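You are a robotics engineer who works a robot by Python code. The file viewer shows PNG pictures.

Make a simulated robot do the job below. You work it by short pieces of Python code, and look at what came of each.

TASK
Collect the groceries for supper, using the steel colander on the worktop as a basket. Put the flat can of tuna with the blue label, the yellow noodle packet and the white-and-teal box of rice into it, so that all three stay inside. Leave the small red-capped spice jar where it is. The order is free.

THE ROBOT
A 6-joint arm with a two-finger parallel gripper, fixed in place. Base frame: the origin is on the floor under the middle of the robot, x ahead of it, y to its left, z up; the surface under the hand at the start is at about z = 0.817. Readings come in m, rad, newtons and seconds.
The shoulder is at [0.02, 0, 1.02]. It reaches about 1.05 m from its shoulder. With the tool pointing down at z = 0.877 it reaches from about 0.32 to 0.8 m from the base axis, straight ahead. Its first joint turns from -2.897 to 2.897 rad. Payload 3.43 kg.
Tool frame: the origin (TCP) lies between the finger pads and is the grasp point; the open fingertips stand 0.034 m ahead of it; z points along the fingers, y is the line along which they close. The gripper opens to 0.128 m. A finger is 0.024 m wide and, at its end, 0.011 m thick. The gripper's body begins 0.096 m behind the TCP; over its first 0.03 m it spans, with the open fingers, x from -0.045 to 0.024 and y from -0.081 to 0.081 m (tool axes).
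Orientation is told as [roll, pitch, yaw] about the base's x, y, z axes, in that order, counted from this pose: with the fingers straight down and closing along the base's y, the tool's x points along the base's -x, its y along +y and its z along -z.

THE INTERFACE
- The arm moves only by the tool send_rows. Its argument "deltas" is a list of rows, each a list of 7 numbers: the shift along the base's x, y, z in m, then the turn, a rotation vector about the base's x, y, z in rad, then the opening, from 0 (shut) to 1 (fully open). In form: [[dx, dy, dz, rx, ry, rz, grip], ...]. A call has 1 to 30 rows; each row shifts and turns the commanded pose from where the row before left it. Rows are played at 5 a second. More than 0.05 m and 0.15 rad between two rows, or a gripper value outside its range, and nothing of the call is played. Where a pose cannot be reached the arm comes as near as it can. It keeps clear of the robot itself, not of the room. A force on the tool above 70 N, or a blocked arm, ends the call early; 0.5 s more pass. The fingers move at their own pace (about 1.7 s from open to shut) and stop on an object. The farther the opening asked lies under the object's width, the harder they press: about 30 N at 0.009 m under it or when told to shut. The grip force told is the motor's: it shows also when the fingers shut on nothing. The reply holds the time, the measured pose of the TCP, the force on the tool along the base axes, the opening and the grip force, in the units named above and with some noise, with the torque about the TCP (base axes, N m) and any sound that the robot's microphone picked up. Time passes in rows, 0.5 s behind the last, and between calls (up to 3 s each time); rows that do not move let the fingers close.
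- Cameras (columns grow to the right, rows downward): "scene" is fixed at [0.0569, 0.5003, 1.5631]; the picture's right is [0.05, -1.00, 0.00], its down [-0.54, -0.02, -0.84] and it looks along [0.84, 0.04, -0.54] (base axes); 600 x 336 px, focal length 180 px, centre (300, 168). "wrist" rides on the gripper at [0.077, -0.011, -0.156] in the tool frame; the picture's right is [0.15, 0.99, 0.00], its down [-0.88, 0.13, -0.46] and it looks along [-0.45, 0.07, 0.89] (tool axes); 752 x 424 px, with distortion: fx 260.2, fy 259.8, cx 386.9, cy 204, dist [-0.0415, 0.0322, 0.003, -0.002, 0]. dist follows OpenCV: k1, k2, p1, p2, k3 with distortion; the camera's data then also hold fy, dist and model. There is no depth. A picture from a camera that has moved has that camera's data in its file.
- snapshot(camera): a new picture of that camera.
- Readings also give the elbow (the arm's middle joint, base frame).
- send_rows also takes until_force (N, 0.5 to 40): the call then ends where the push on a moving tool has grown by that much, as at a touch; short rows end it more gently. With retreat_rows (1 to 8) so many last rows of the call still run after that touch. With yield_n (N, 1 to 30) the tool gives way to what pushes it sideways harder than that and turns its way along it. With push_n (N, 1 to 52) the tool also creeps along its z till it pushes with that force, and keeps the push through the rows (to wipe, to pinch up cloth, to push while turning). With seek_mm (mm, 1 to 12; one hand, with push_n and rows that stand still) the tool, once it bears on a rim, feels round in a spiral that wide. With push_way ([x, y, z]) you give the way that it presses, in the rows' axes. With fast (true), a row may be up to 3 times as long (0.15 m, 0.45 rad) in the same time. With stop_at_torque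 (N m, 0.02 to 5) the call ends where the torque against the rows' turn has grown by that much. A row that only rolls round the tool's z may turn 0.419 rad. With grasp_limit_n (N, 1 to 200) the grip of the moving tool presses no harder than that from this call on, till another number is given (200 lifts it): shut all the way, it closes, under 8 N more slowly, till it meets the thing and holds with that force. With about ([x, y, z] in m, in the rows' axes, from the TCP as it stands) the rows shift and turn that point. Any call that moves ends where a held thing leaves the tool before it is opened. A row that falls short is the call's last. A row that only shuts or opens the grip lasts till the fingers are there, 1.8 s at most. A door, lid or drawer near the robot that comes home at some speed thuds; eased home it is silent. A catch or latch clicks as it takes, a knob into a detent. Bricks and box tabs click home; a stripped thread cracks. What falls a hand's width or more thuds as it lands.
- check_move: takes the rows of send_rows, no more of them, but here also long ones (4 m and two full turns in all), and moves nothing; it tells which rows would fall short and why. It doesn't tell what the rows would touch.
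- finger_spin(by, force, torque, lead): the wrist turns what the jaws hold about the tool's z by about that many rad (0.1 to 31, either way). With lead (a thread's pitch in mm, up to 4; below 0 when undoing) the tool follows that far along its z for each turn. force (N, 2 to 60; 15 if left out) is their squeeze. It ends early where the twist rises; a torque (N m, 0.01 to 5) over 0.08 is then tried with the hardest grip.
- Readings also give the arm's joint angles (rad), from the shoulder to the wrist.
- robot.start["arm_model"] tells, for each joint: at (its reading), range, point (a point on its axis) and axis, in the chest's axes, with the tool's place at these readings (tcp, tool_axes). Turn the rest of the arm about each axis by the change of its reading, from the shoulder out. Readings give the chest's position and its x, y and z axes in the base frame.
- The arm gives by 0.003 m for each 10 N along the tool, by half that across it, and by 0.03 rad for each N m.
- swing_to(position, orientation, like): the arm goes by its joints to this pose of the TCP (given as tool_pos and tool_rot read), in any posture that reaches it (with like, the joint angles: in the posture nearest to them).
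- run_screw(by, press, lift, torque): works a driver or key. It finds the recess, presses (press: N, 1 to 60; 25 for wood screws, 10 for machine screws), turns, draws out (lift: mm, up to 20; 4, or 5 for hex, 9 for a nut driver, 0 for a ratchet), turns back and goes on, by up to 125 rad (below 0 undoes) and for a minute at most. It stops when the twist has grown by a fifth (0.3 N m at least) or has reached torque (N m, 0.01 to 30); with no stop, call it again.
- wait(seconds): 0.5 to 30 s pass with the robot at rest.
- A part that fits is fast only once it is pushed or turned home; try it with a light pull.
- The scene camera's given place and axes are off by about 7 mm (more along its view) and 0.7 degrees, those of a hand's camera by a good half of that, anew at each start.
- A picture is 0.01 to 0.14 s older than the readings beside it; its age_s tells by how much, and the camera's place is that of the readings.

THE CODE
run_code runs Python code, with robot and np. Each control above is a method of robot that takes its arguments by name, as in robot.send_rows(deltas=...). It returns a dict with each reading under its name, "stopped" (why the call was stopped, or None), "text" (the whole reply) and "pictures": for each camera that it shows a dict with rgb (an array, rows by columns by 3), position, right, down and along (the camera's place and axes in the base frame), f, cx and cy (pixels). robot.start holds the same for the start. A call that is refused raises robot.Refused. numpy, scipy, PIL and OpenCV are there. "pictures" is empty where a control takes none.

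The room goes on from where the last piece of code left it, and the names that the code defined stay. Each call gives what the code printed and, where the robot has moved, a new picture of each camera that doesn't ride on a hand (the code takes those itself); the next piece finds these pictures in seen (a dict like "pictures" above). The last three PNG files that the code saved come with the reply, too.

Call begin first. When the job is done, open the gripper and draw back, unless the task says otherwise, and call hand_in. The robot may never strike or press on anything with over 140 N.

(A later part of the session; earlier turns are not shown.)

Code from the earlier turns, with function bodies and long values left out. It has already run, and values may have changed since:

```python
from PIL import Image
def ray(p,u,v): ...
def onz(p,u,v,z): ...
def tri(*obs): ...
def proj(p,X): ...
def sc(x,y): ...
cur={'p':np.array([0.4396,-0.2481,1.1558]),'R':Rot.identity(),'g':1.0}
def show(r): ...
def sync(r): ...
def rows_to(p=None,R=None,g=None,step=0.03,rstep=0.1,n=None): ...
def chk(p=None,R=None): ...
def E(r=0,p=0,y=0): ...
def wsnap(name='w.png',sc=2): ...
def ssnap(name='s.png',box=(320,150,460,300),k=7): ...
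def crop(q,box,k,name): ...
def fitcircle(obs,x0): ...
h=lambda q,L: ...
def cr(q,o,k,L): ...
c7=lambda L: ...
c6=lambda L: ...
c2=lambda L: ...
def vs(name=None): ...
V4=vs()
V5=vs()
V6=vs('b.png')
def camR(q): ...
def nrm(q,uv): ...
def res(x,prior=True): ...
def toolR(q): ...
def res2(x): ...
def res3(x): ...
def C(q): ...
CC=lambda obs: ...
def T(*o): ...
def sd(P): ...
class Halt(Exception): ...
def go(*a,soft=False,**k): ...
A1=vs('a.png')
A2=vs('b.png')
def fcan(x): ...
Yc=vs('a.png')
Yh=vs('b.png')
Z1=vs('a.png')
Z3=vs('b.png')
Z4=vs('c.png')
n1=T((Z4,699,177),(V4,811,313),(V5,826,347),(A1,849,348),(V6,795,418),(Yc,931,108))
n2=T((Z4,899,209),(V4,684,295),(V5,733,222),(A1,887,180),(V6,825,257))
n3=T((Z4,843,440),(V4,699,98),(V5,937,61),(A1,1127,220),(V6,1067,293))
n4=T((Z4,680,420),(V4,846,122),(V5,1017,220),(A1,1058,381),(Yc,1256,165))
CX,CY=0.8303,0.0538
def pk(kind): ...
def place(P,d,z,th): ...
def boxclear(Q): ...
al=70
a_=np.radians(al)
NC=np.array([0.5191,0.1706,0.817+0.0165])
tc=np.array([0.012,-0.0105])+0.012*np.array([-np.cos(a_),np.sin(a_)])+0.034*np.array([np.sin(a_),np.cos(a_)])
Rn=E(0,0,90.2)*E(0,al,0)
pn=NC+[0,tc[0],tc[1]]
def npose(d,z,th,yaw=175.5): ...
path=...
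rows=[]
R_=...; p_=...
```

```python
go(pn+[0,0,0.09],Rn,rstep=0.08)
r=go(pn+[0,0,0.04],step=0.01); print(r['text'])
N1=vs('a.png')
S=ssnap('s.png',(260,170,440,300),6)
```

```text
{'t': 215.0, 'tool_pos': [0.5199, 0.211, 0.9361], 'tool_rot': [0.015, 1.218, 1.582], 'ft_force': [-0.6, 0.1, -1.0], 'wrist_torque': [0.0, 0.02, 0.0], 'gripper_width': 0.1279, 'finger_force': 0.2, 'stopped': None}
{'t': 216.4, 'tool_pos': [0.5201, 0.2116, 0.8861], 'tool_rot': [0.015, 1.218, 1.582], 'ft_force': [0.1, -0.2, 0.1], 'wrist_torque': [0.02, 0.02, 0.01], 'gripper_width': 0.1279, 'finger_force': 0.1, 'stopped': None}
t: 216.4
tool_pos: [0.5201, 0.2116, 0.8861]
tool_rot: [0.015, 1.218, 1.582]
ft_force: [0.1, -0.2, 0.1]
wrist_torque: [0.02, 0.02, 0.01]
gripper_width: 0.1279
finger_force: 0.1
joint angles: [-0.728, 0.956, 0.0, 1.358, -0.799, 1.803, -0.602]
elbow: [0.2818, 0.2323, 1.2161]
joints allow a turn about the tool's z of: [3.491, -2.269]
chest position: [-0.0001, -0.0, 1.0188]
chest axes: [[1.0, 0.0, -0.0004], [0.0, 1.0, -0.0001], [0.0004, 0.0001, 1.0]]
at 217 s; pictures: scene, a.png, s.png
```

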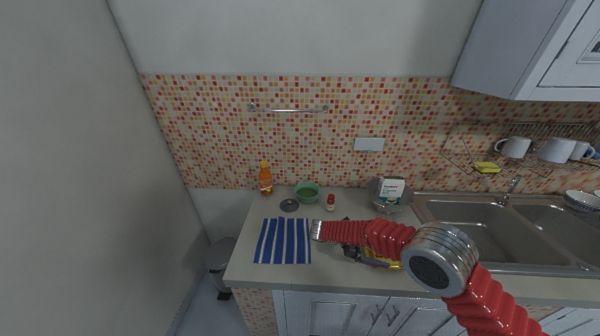

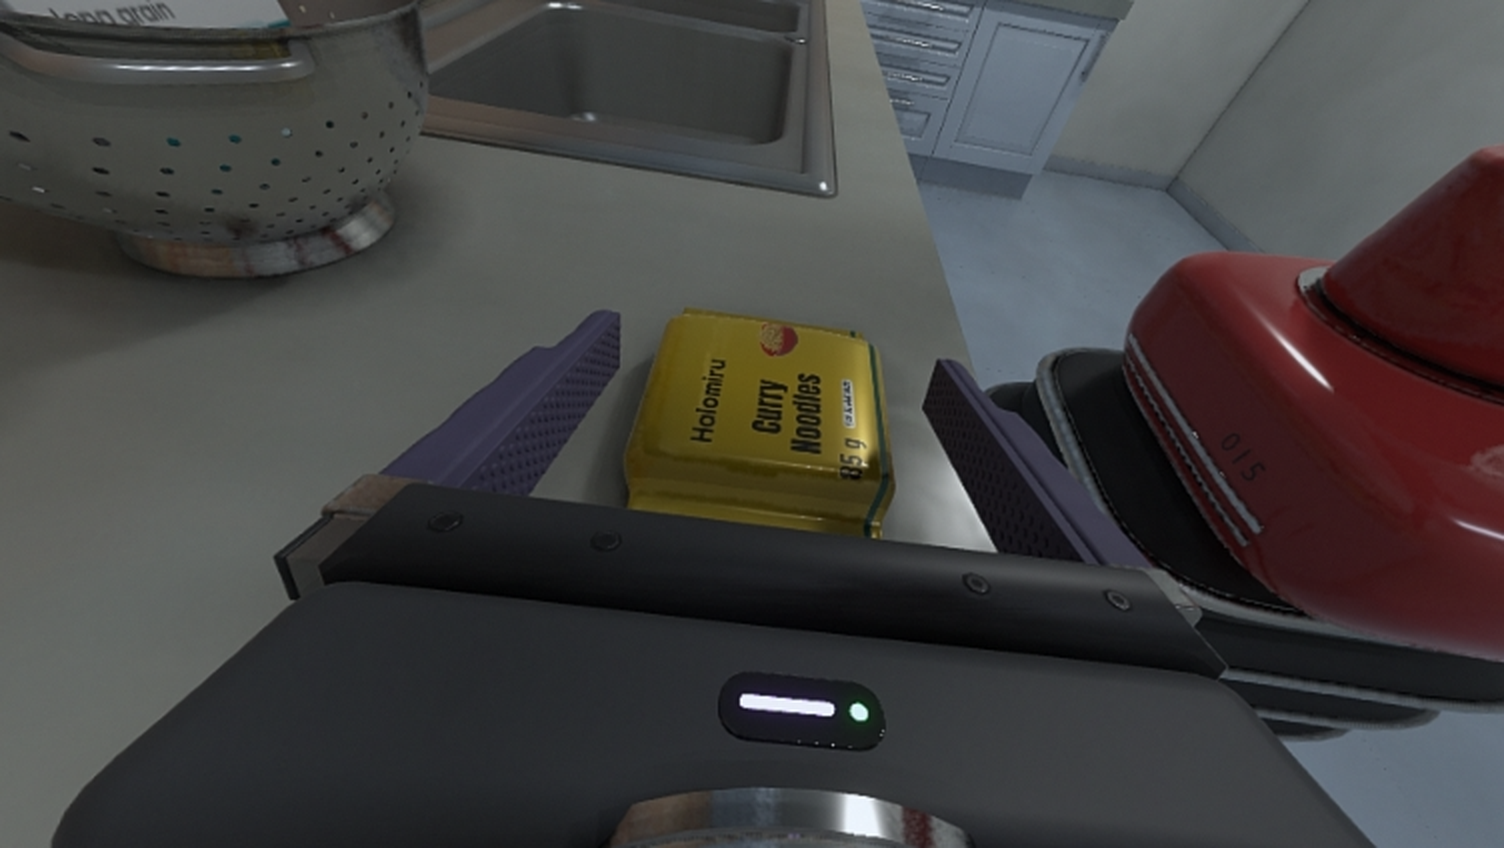

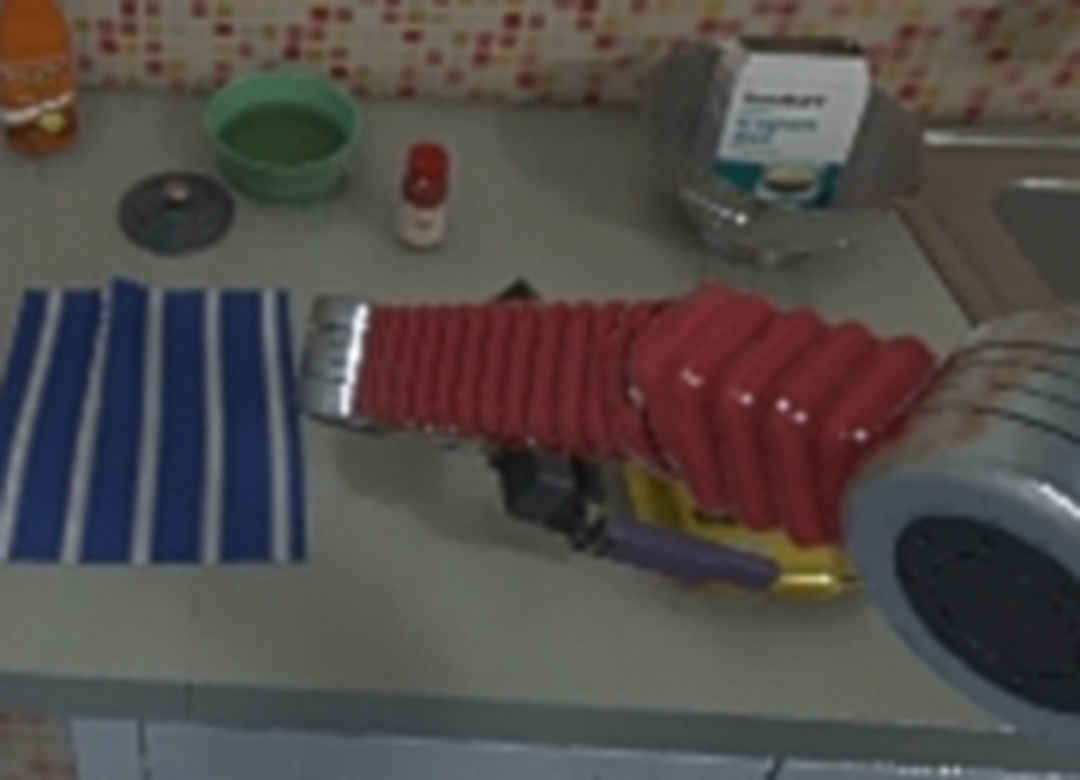

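```python
for uv in [(624,462),(894,488),(668,325),(880,352)]: print(onz(C(N1),uv[0]/2-.5,uv[1]/2-.5,0.832).round(4))
r=go(pn+[-0.001,-0.001,0],step=0.004,until_force=3,soft=True)
r=robot.wait(seconds=1.0); show(r)
N2=vs('a.png')
```

```text
[0.5784 0.2063 0.832 ]
[0.459  0.2023 0.832 ]
[0.5776 0.1119 0.832 ]
[0.4572 0.109  0.832 ]
{'t': 219.6, 'tool_pos': [0.5191, 0.2099, 0.8457], 'tool_rot': [0.015, 1.218, 1.582], 'ft_force': [0.0, -0.4, -0.4], 'wrist_torque': [0.01, -0.01, -0.01], 'gripper_width': 0.1279, 'finger_force': 0.0, 'stopped': None}
{'t': 220.6, 'tool_pos': [0.5188, 0.2098, 0.8458], 'tool_rot': [0.015, 1.218, 1.582], 'ft_force': [0.5, -0.6, 1.2], 'wrist_torque': [0.02, 0.01, 0.01], 'gripper_width': 0.1279, 'finger_force': 0.1, 'stopped': None}
at 221 s; pictures: scene, a.png
```

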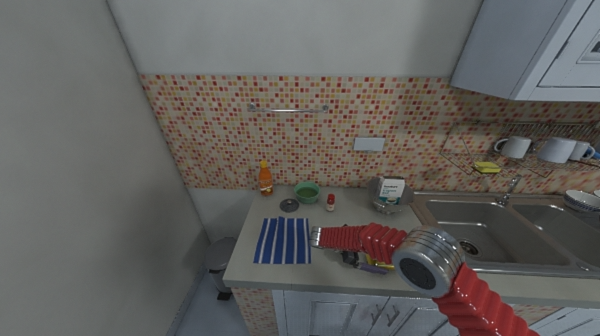

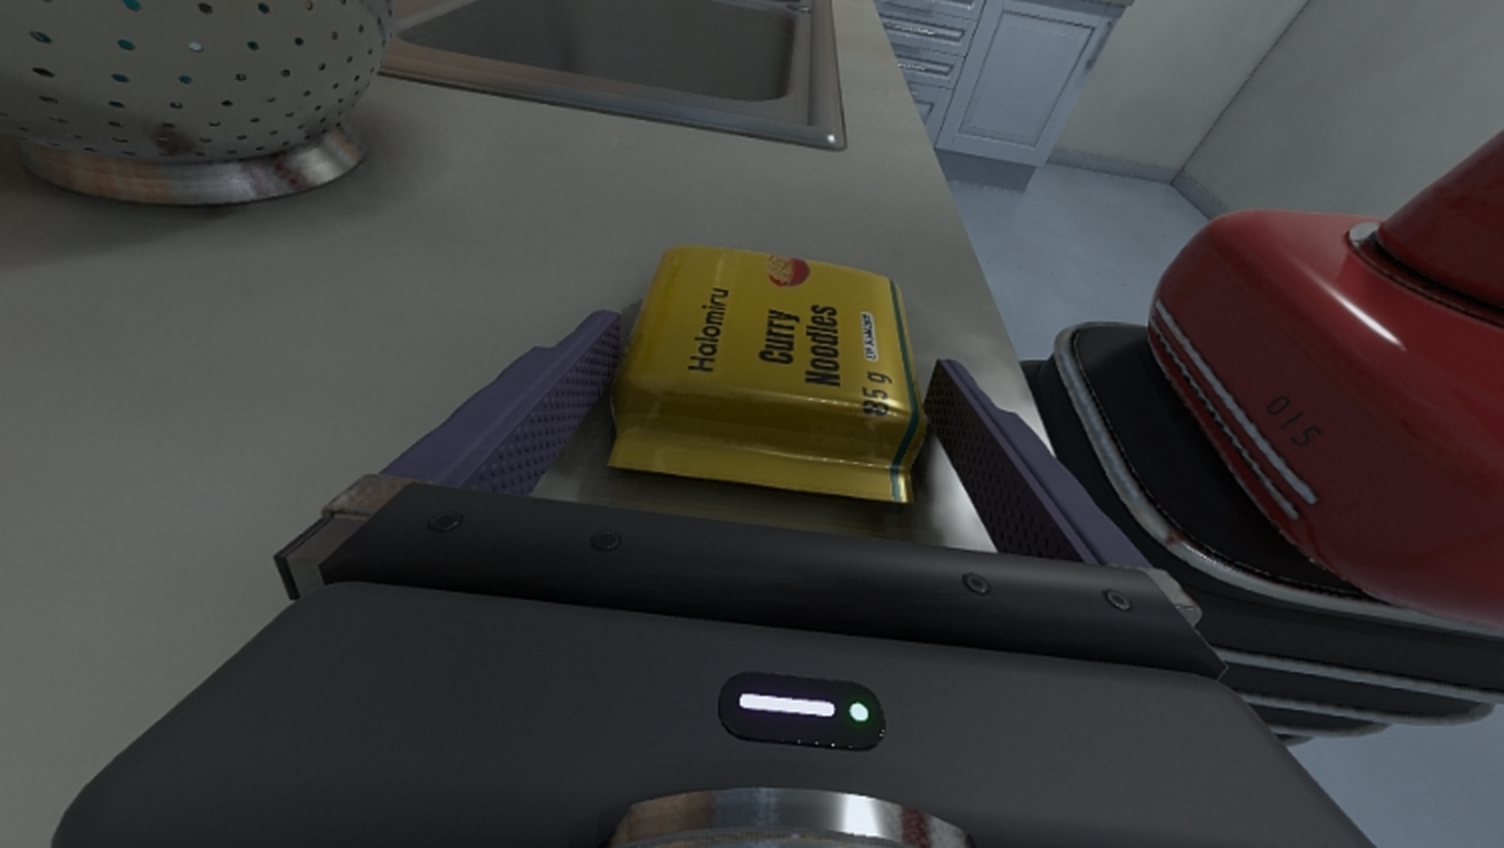

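```python
for w in (0.120,0.116,0.1125,0.109,0.1055,0.102):
    r=go(g=w/0.128,n=2,quiet=True); print(w,r['gripper_width'],r['finger_force'],r['ft_force'], 'heard' in r['text'])
    if r['finger_force']>15: break
rn=robot.wait(seconds=0.8); show(rn)
Na=vs()
go(cur['p']+[0,0,0.015],step=0.004)
r=robot.wait(seconds=2.0); show(r)
Nb=vs()
Image.fromarray(np.hstack([Na['rgb'][100:280,280:490],Nb['rgb'][100:280,280:490]])).resize((1680,720),Image.BICUBIC).save('a.png')
```

```text
0.12 0.1199 0.1 [0.3, -0.3, -0.7] False
0.116 0.1163 0.0 [0.8, 0.3, 0.0] False
0.1125 0.1134 3.1 [0.2, -1.3, 1.1] False
0.109 0.1114 7.0 [0.2, -0.9, -0.6] False
0.1055 0.1104 14.1 [0.2, -1.8, 1.6] False
0.102 0.1086 17.7 [0.3, -1.6, -0.4] False
{'t': 227.8, 'tool_pos': [0.5184, 0.2095, 0.846], 'tool_rot': [-0.002, 1.216, 1.566], 'ft_force': [-0.8, 0.1, 0.1], 'wrist_torque': [0.05, -0.04, 0.0], 'gripper_width': 0.1086, 'finger_force': 18.6, 'stopped': None}
{'t': 229.5, 'tool_pos': [0.5194, 0.21, 0.8615], 'tool_rot': [-0.001, 1.214, 1.57], 'ft_force': [0.2, 0.0, -1.2], 'wrist_torque': [0.05, 0.02, 0.03], 'gripper_width': 0.1086, 'finger_force': 18.0, 'stopped': None}
{'t': 231.5, 'tool_pos': [0.5194, 0.21, 0.8612], 'tool_rot': [-0.003, 1.217, 1.566], 'ft_force': [-0.5, 0.1, -0.3], 'wrist_torque': [0.05, -0.03, -0.02], 'gripper_width': 0.1086, 'finger_force': 17.8, 'stopped': None}
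at 232 s; pictures: scene, a.png
```

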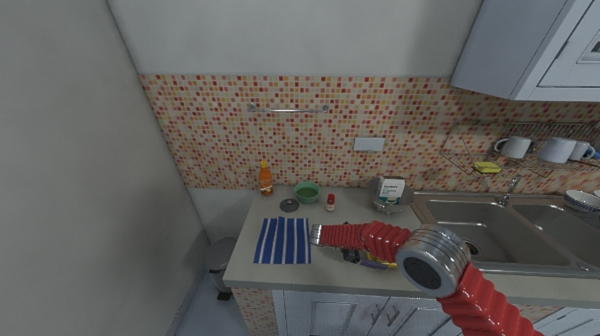

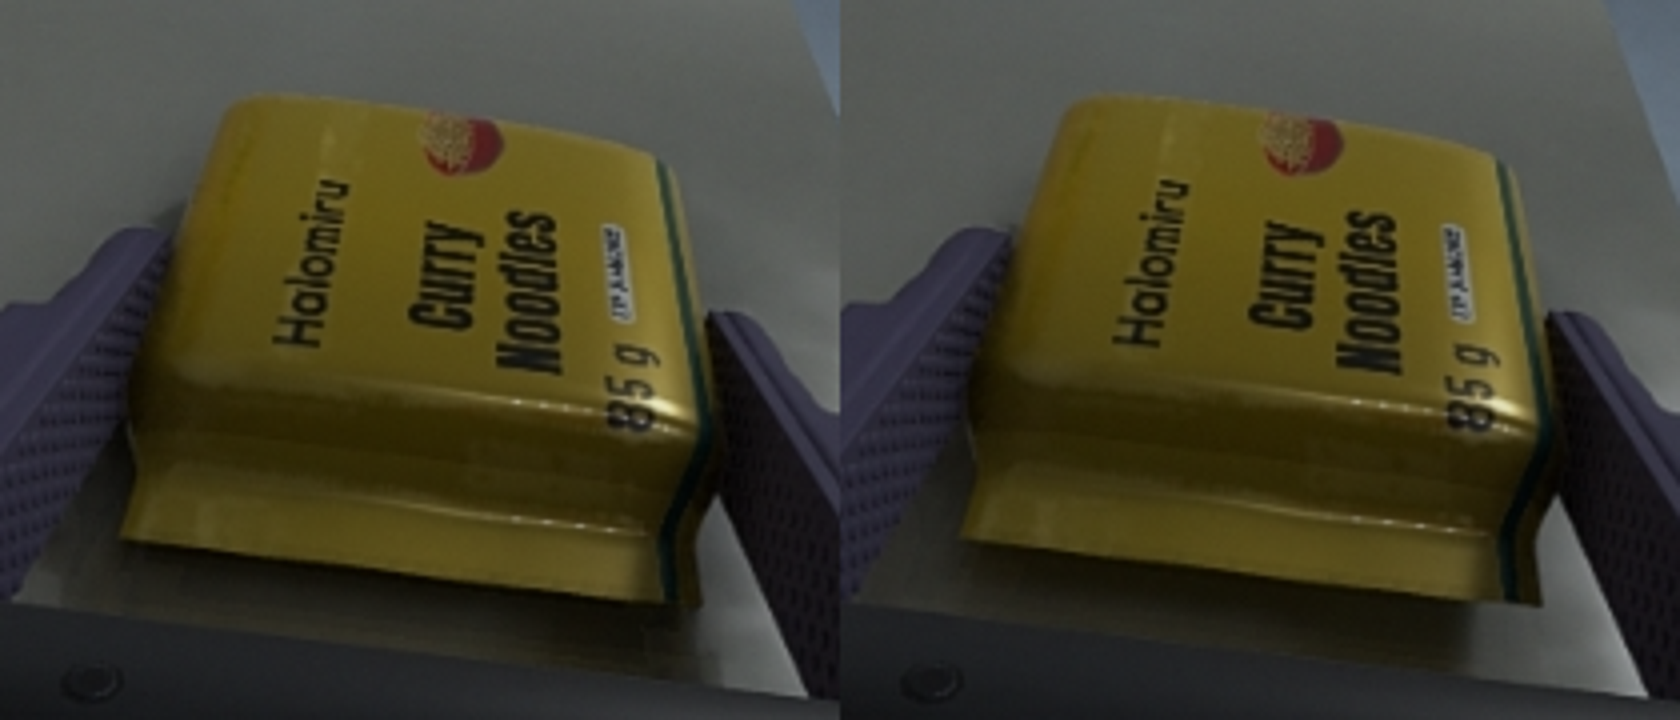

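```python
go(cur['p']+[0,0,0.012],step=0.006,quiet=True)
go([0.54,0.19,0.96],E(0,0,90)*E(0,10,0),rstep=0.07)
go([0.59,0.09,0.96],E(0,0,175.5)*E(0,10,0),rstep=0.08)
Nc=vs()
go([0.62,0.07,1.07],step=0.012,quiet=True)
p1,R1=npose(0.088,1.03,60)
go(p1,R1,step=0.01)
Nd=vs('a.png')
S=ssnap('s.png',(350,140,450,230),10)
```

```text
{'t': 236.5, 'tool_pos': [0.5417, 0.1912, 0.9601], 'tool_rot': [0.005, 0.173, 1.575], 'ft_force': [-0.5, 0.4, -0.4], 'wrist_torque': [0.01, 0.01, -0.03], 'gripper_width': 0.1086, 'finger_force': 17.8, 'stopped': None}
{'t': 240.6, 'tool_pos': [0.5923, 0.09, 0.9587], 'tool_rot': [0.004, 0.173, 3.062], 'ft_force': [0.2, 0.0, -1.7], 'wrist_torque': [0.01, 0.04, -0.01], 'gripper_width': 0.1086, 'finger_force': 17.3, 'stopped': None}
{'t': 246.4, 'tool_pos': [0.7342, 0.0606, 1.0709], 'tool_rot': [0.003, 0.171, 3.069], 'ft_force': [-0.1, -0.2, -1.5], 'wrist_torque': [-0.03, 0.02, 0.01], 'gripper_width': 0.1086, 'finger_force': 17.8, 'stopped': None}
at 247 s; pictures: scene, a.png, s.png
```

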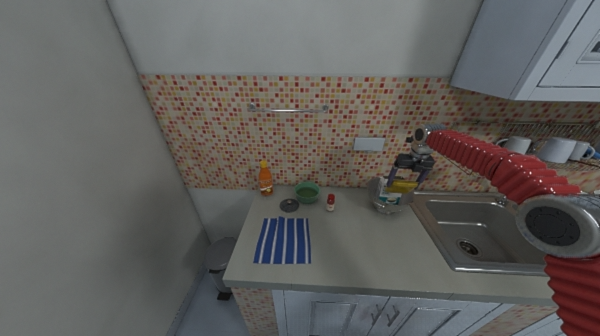

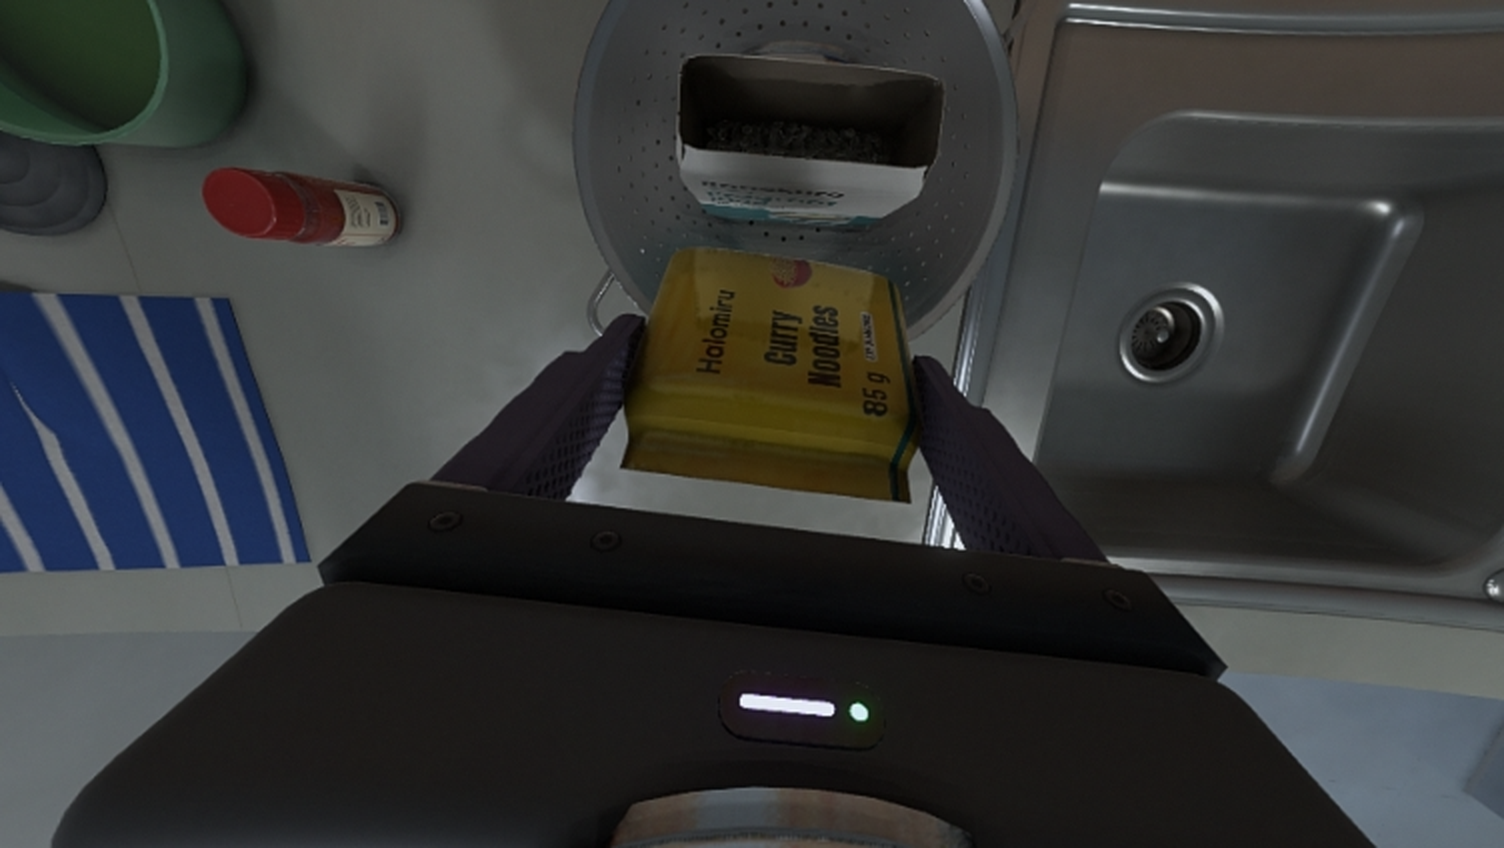

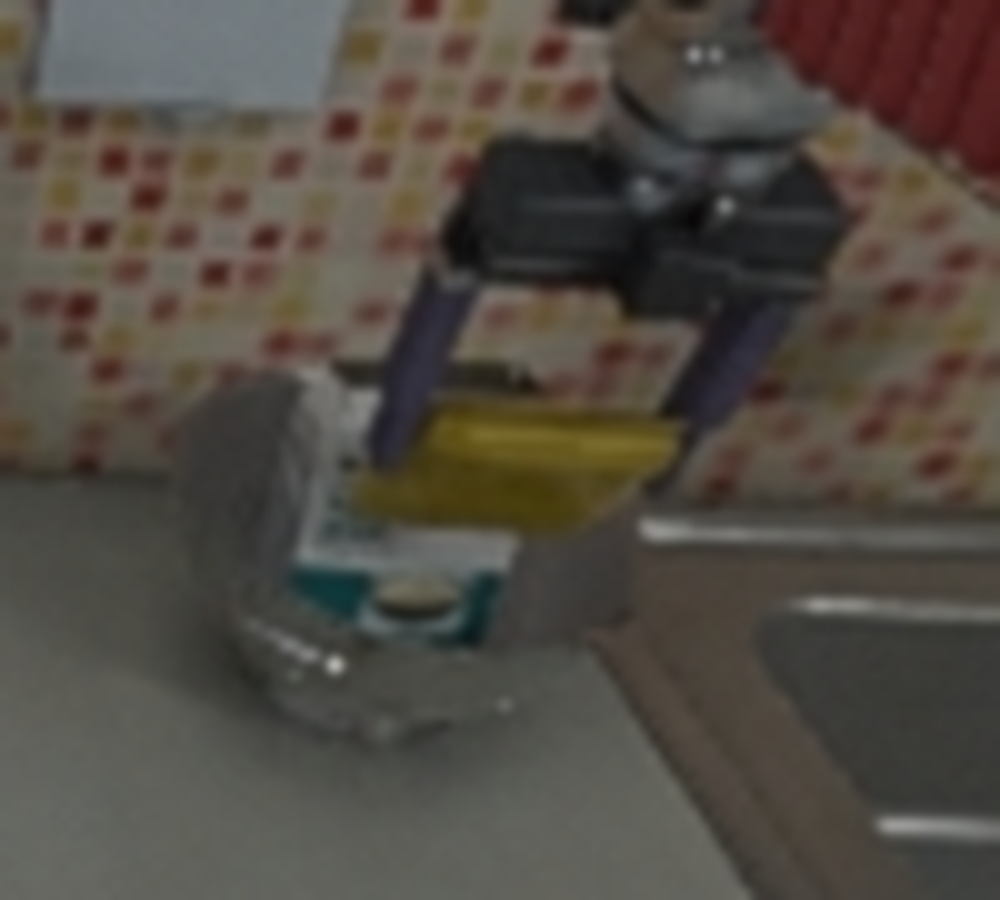

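```python
p1,R1=npose(0.072,0.985,67); go(p1,R1,step=0.006,rstep=0.02,quiet=True)
p1,R1=npose(0.062,0.948,72.5); go(p1,R1,step=0.005,rstep=0.02)
r=robot.wait(seconds=1.0); show(r)
Ne=vs('a.png')
```

```text
{'t': 251.2, 'tool_pos': [0.7687, 0.0595, 0.9903], 'tool_rot': [0.005, -0.044, 3.068], 'ft_force': [0.5, 0.1, -1.1], 'wrist_torque': [-0.01, -0.01, -0.03], 'gripper_width': 0.1086, 'finger_force': 18.0, 'stopped': None}
{'t': 252.2, 'tool_pos': [0.7683, 0.0595, 0.9904], 'tool_rot': [0.005, -0.044, 3.068], 'ft_force': [0.1, -0.4, -0.4], 'wrist_torque': [0.02, 0.0, -0.01], 'gripper_width': 0.1086, 'finger_force': 18.2, 'stopped': None}
at 253 s; pictures: scene, a.png
```

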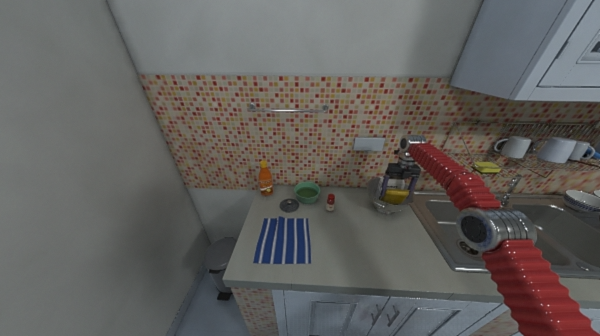

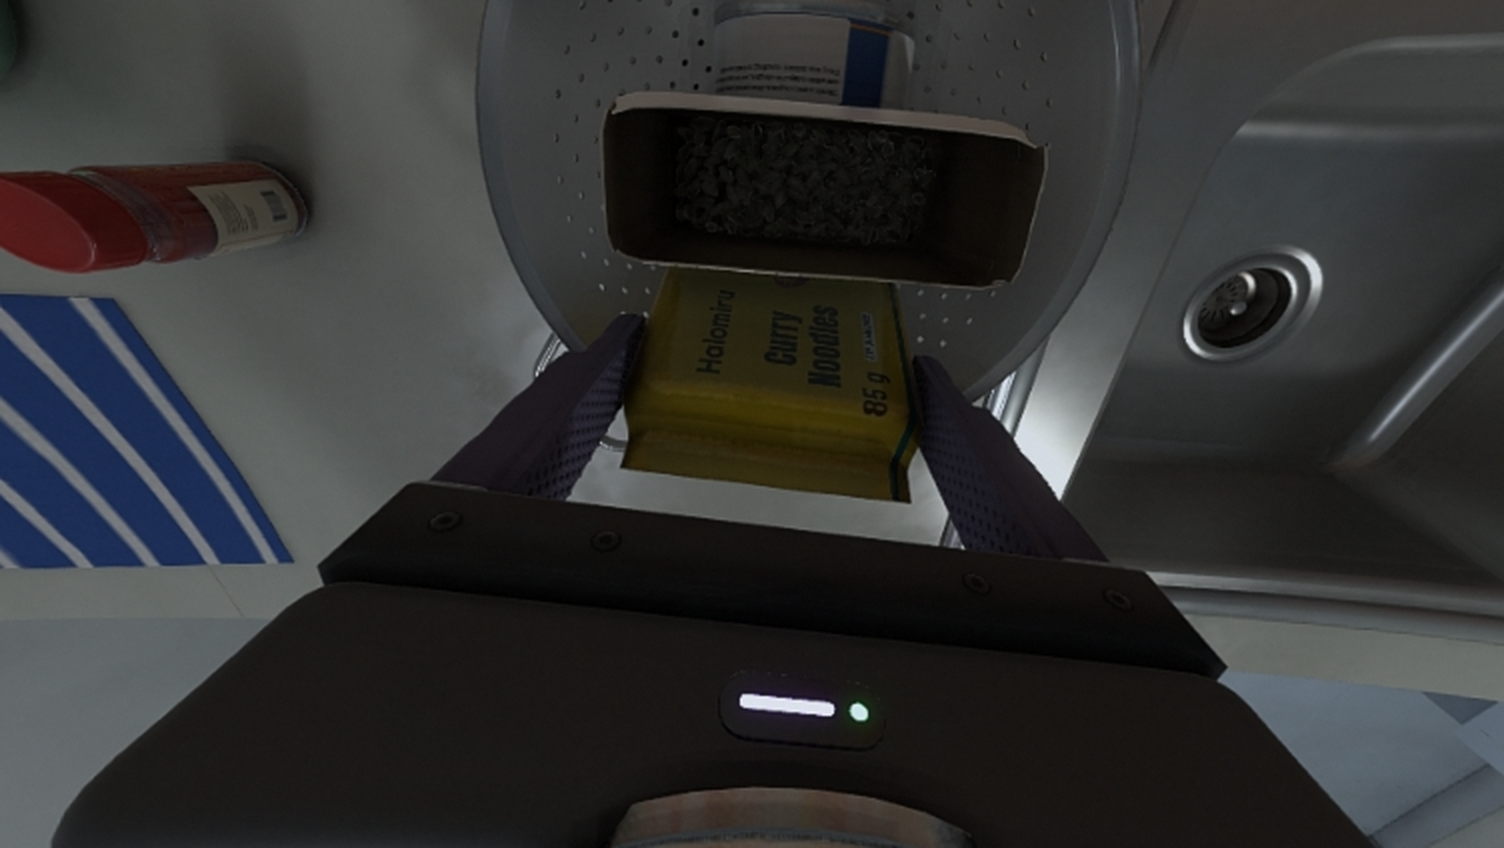

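```python
f0=np.mean([robot.wait(seconds=1.0)['ft_force'] for _ in range(3)],0);print(f0)
for zc in (0.942,0.937,0.932,0.928,0.925,0.922,0.919,0.916,0.913):
    p1,R1=npose(0.061,zc,72.5); go(p1,R1,step=0.002,quiet=True)
    rr=[robot.wait(seconds=0.7) for _ in range(2)]
    f=np.mean([x['ft_force'] for x in rr],0)-f0; print(zc,rr[-1]['tool_pos'],f.round(1),rr[-1]['wrist_torque'])
    if np.linalg.norm(f)>1.3: break
Nf=vs('a.png')
```

```text
[-0.83333333 -0.13333333 -1.16666667]
0.942 [0.7698, 0.0601, 0.9844] [0.9 0.9 0.9] [-0.04, 0.01, -0.04]
at 259 s; pictures: scene, a.png
```

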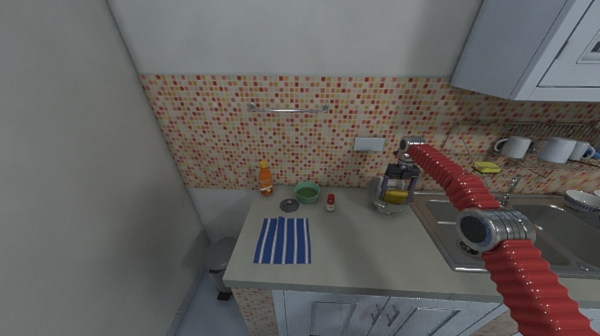

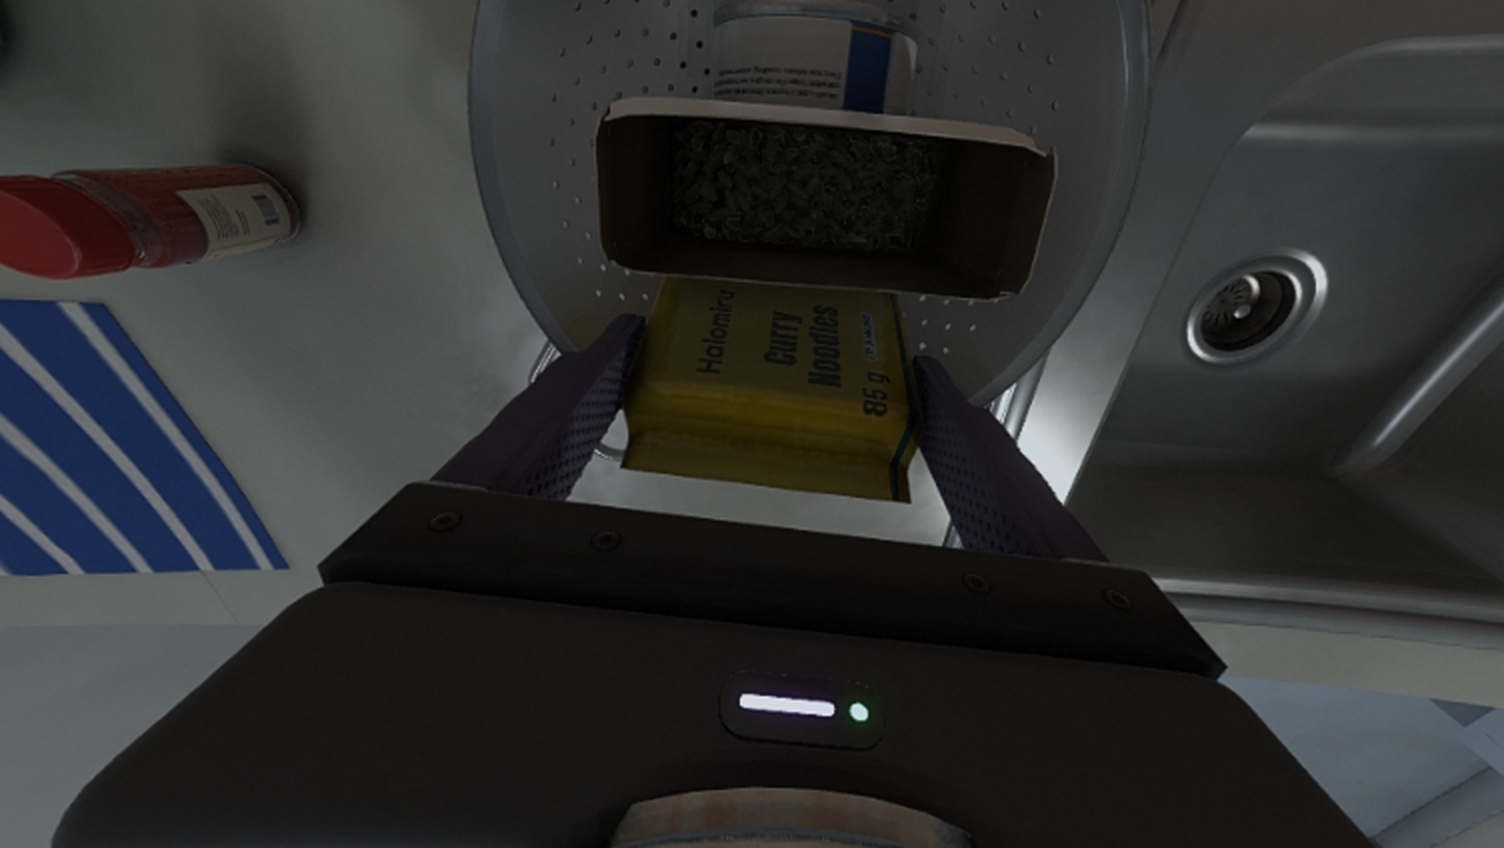

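```python
f0=np.array([-0.1,0,-0.85])
for zc in (0.937,0.932,0.928,0.925,0.922,0.919,0.916,0.913):
    p1,R1=npose(0.061,zc,72.5); go(p1,R1,step=0.002,quiet=True)
    rr=[robot.wait(seconds=0.7) for _ in range(3)]
    f=np.mean([x['ft_force'] for x in rr],0)-f0; print(zc,rr[-1]['tool_pos'],f.round(1),np.mean([x['wrist_torque'] for x in rr],0).round(3))
    if np.linalg.norm(f)>1.4: break
Nf=vs('a.png')
```

```text
0.937 [0.7715, 0.0586, 0.9798] [-0.1  0.4 -0.2] [ 0.    -0.017  0.007]
0.932 [0.7707, 0.0591, 0.9737] [ 0.3 -0.  -0.2] [ 0.01   0.01  -0.007]
0.928 [0.7706, 0.0595, 0.9707] [-0.2 -0.1 -0.5] [ 0.    -0.023 -0.007]
0.925 [0.7706, 0.0587, 0.9676] [ 0.  -0.4 -0.3] [-0.007  0.003  0.007]
0.922 [0.7695, 0.0585, 0.9644] [ 0.3  0.5 -0.5] [-0.01  -0.003 -0.02 ]
0.919 [0.7709, 0.0593, 0.9616] [ 0.1 -0.2  0. ] [ 0.013 -0.02   0.01 ]
0.916 [0.7699, 0.0581, 0.9575] [ 0.4 -0.6  0.6] [-0.02  -0.043 -0.02 ]
0.913 [0.7706, 0.0586, 0.9552] [ 0.9 -0.1  1.6] [-0.01  -0.093 -0.017]
at 283 s; pictures: scene, a.png
```

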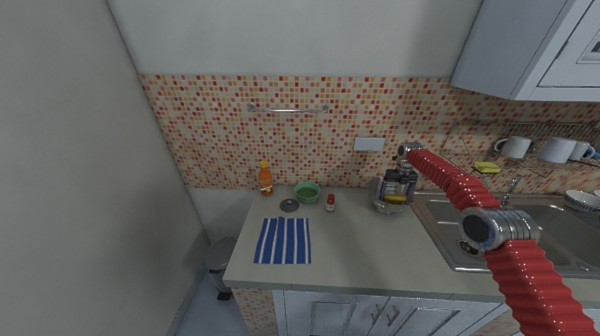

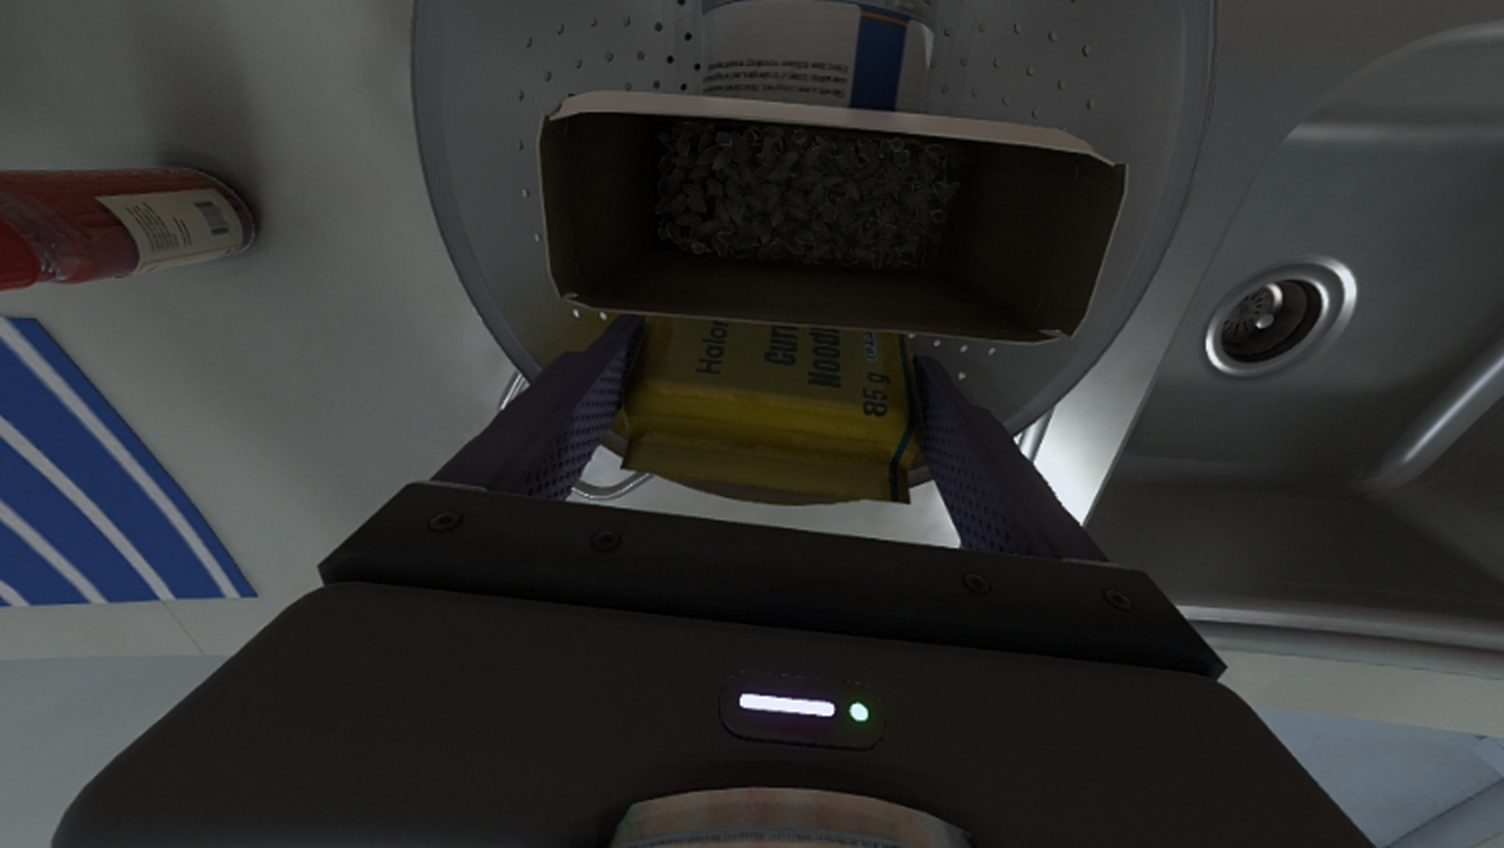

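```python
go(cur['p']+[0.0005,0,0.0015],n=1,quiet=True)
for w in (0.109,0.113,0.117,0.121):
    r=go(g=w/0.128,n=2,quiet=True,soft=True); print(w,r['gripper_width'],r['finger_force'],r['ft_force'],'heard' in r['text'])
r=robot.wait(seconds=1.5); show(r)
Ng=vs('a.png')
```

```text
0.109 0.1112 6.3 [-0.8, -0.6, -1.0] False
0.113 0.1131 0.2 [0.2, -1.2, 0.1] False
0.117 0.1172 0.0 [-0.3, -0.3, -0.6] False
0.121 0.1208 0.1 [-0.8, 0.1, 0.1] False
{'t': 288.3, 'tool_pos': [0.7705, 0.0598, 0.9569], 'tool_rot': [0.009, -0.048, 3.067], 'ft_force': [-0.5, 0.3, -0.2], 'wrist_torque': [0.02, 0.04, -0.04], 'gripper_width': 0.1208, 'finger_force': 0.0, 'stopped': None}
at 289 s; pictures: scene, a.png
```

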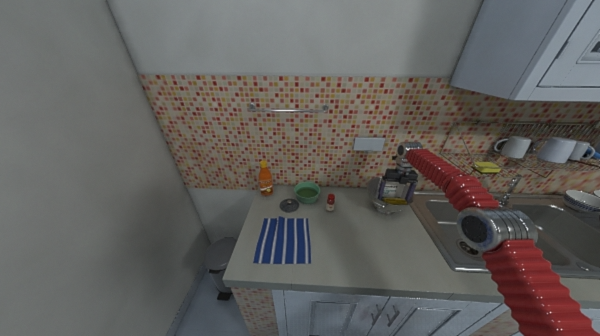

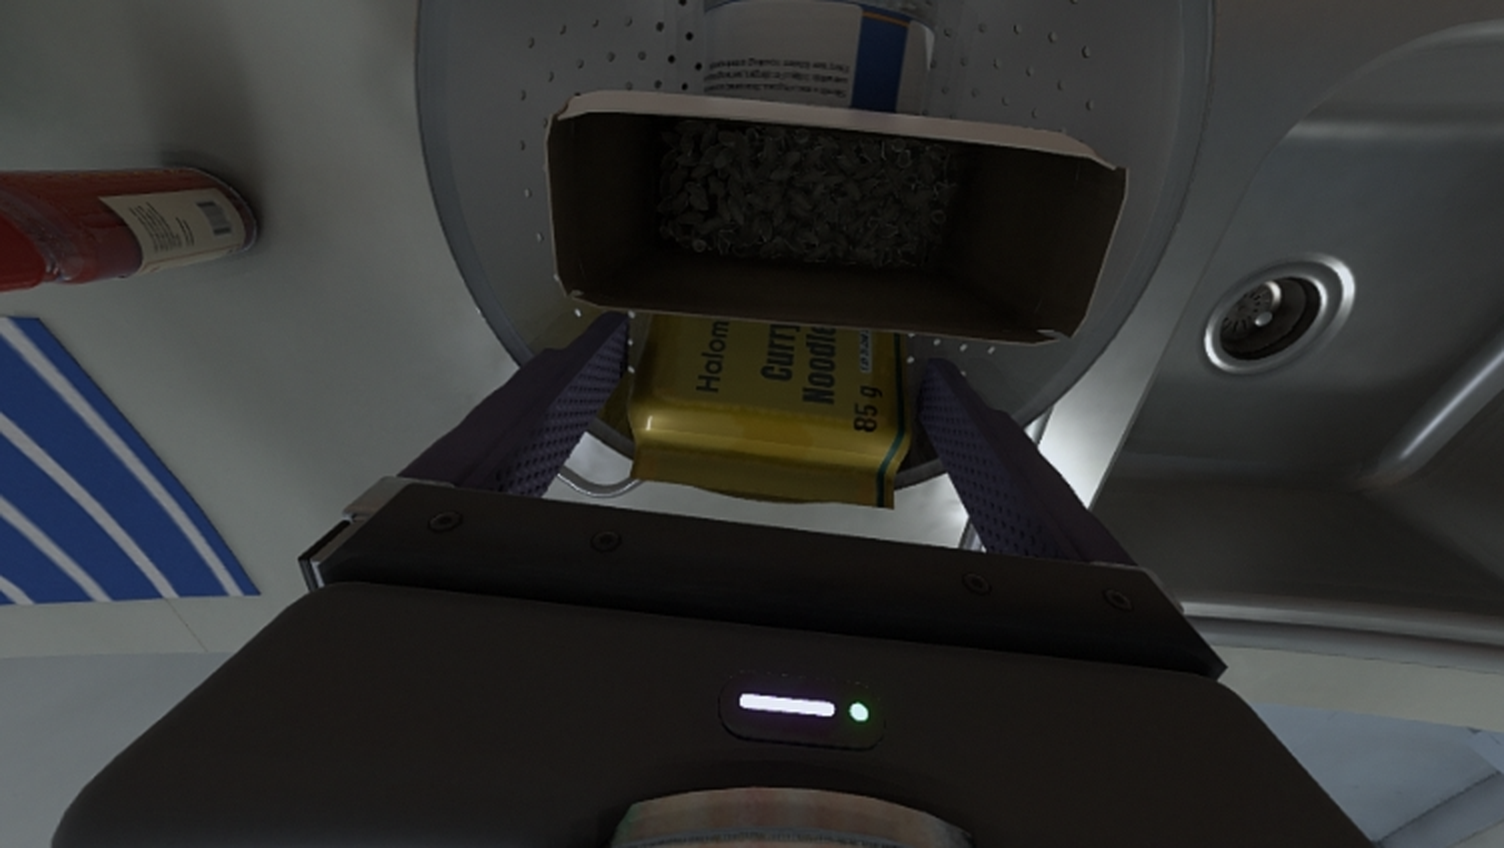

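```python
go(cur['p']+[-0.001,0,0.025],E(0,0,175.5)*E(0,-1,0),step=0.004,quiet=True)
go(cur['p']+[-0.006,0,0.035],E(0,0,175.5)*E(0,4,0),g=1.0,step=0.006,quiet=True)
go([0.745,0.06,1.09],E(0,0,175.5)*E(0,10,0),step=0.012)
F1=vs('a.png')
go([0.72,0.02,1.12],E(0,-12,0)*E(0,0,120),quiet=True)
go([0.77,-0.03,1.11],E(0,-14,0)*E(0,0,85),quiet=True)
F2=vs('b.png')
go([0.68,0.055,1.11],E(0,-20,0))
F3=vs('c.png')
```

```text
{'t': 294.1, 'tool_pos': [0.7445, 0.0596, 1.0898], 'tool_rot': [0.006, 0.17, 3.065], 'ft_force': [0.9, 0.4, 0.9], 'wrist_torque': [-0.04, 0.0, -0.01], 'gripper_width': 0.1283, 'finger_force': 0.0, 'stopped': None}
{'t': 302.8, 'tool_pos': [0.6809, 0.0577, 1.1105], 'tool_rot': [0.003, -0.35, -0.002], 'ft_force': [1.0, 0.6, 0.9], 'wrist_torque': [-0.03, -0.01, 0.0], 'gripper_width': 0.1283, 'finger_force': 0.1, 'stopped': None}
at 303 s; pictures: scene, a.png, b.png, c.png
```

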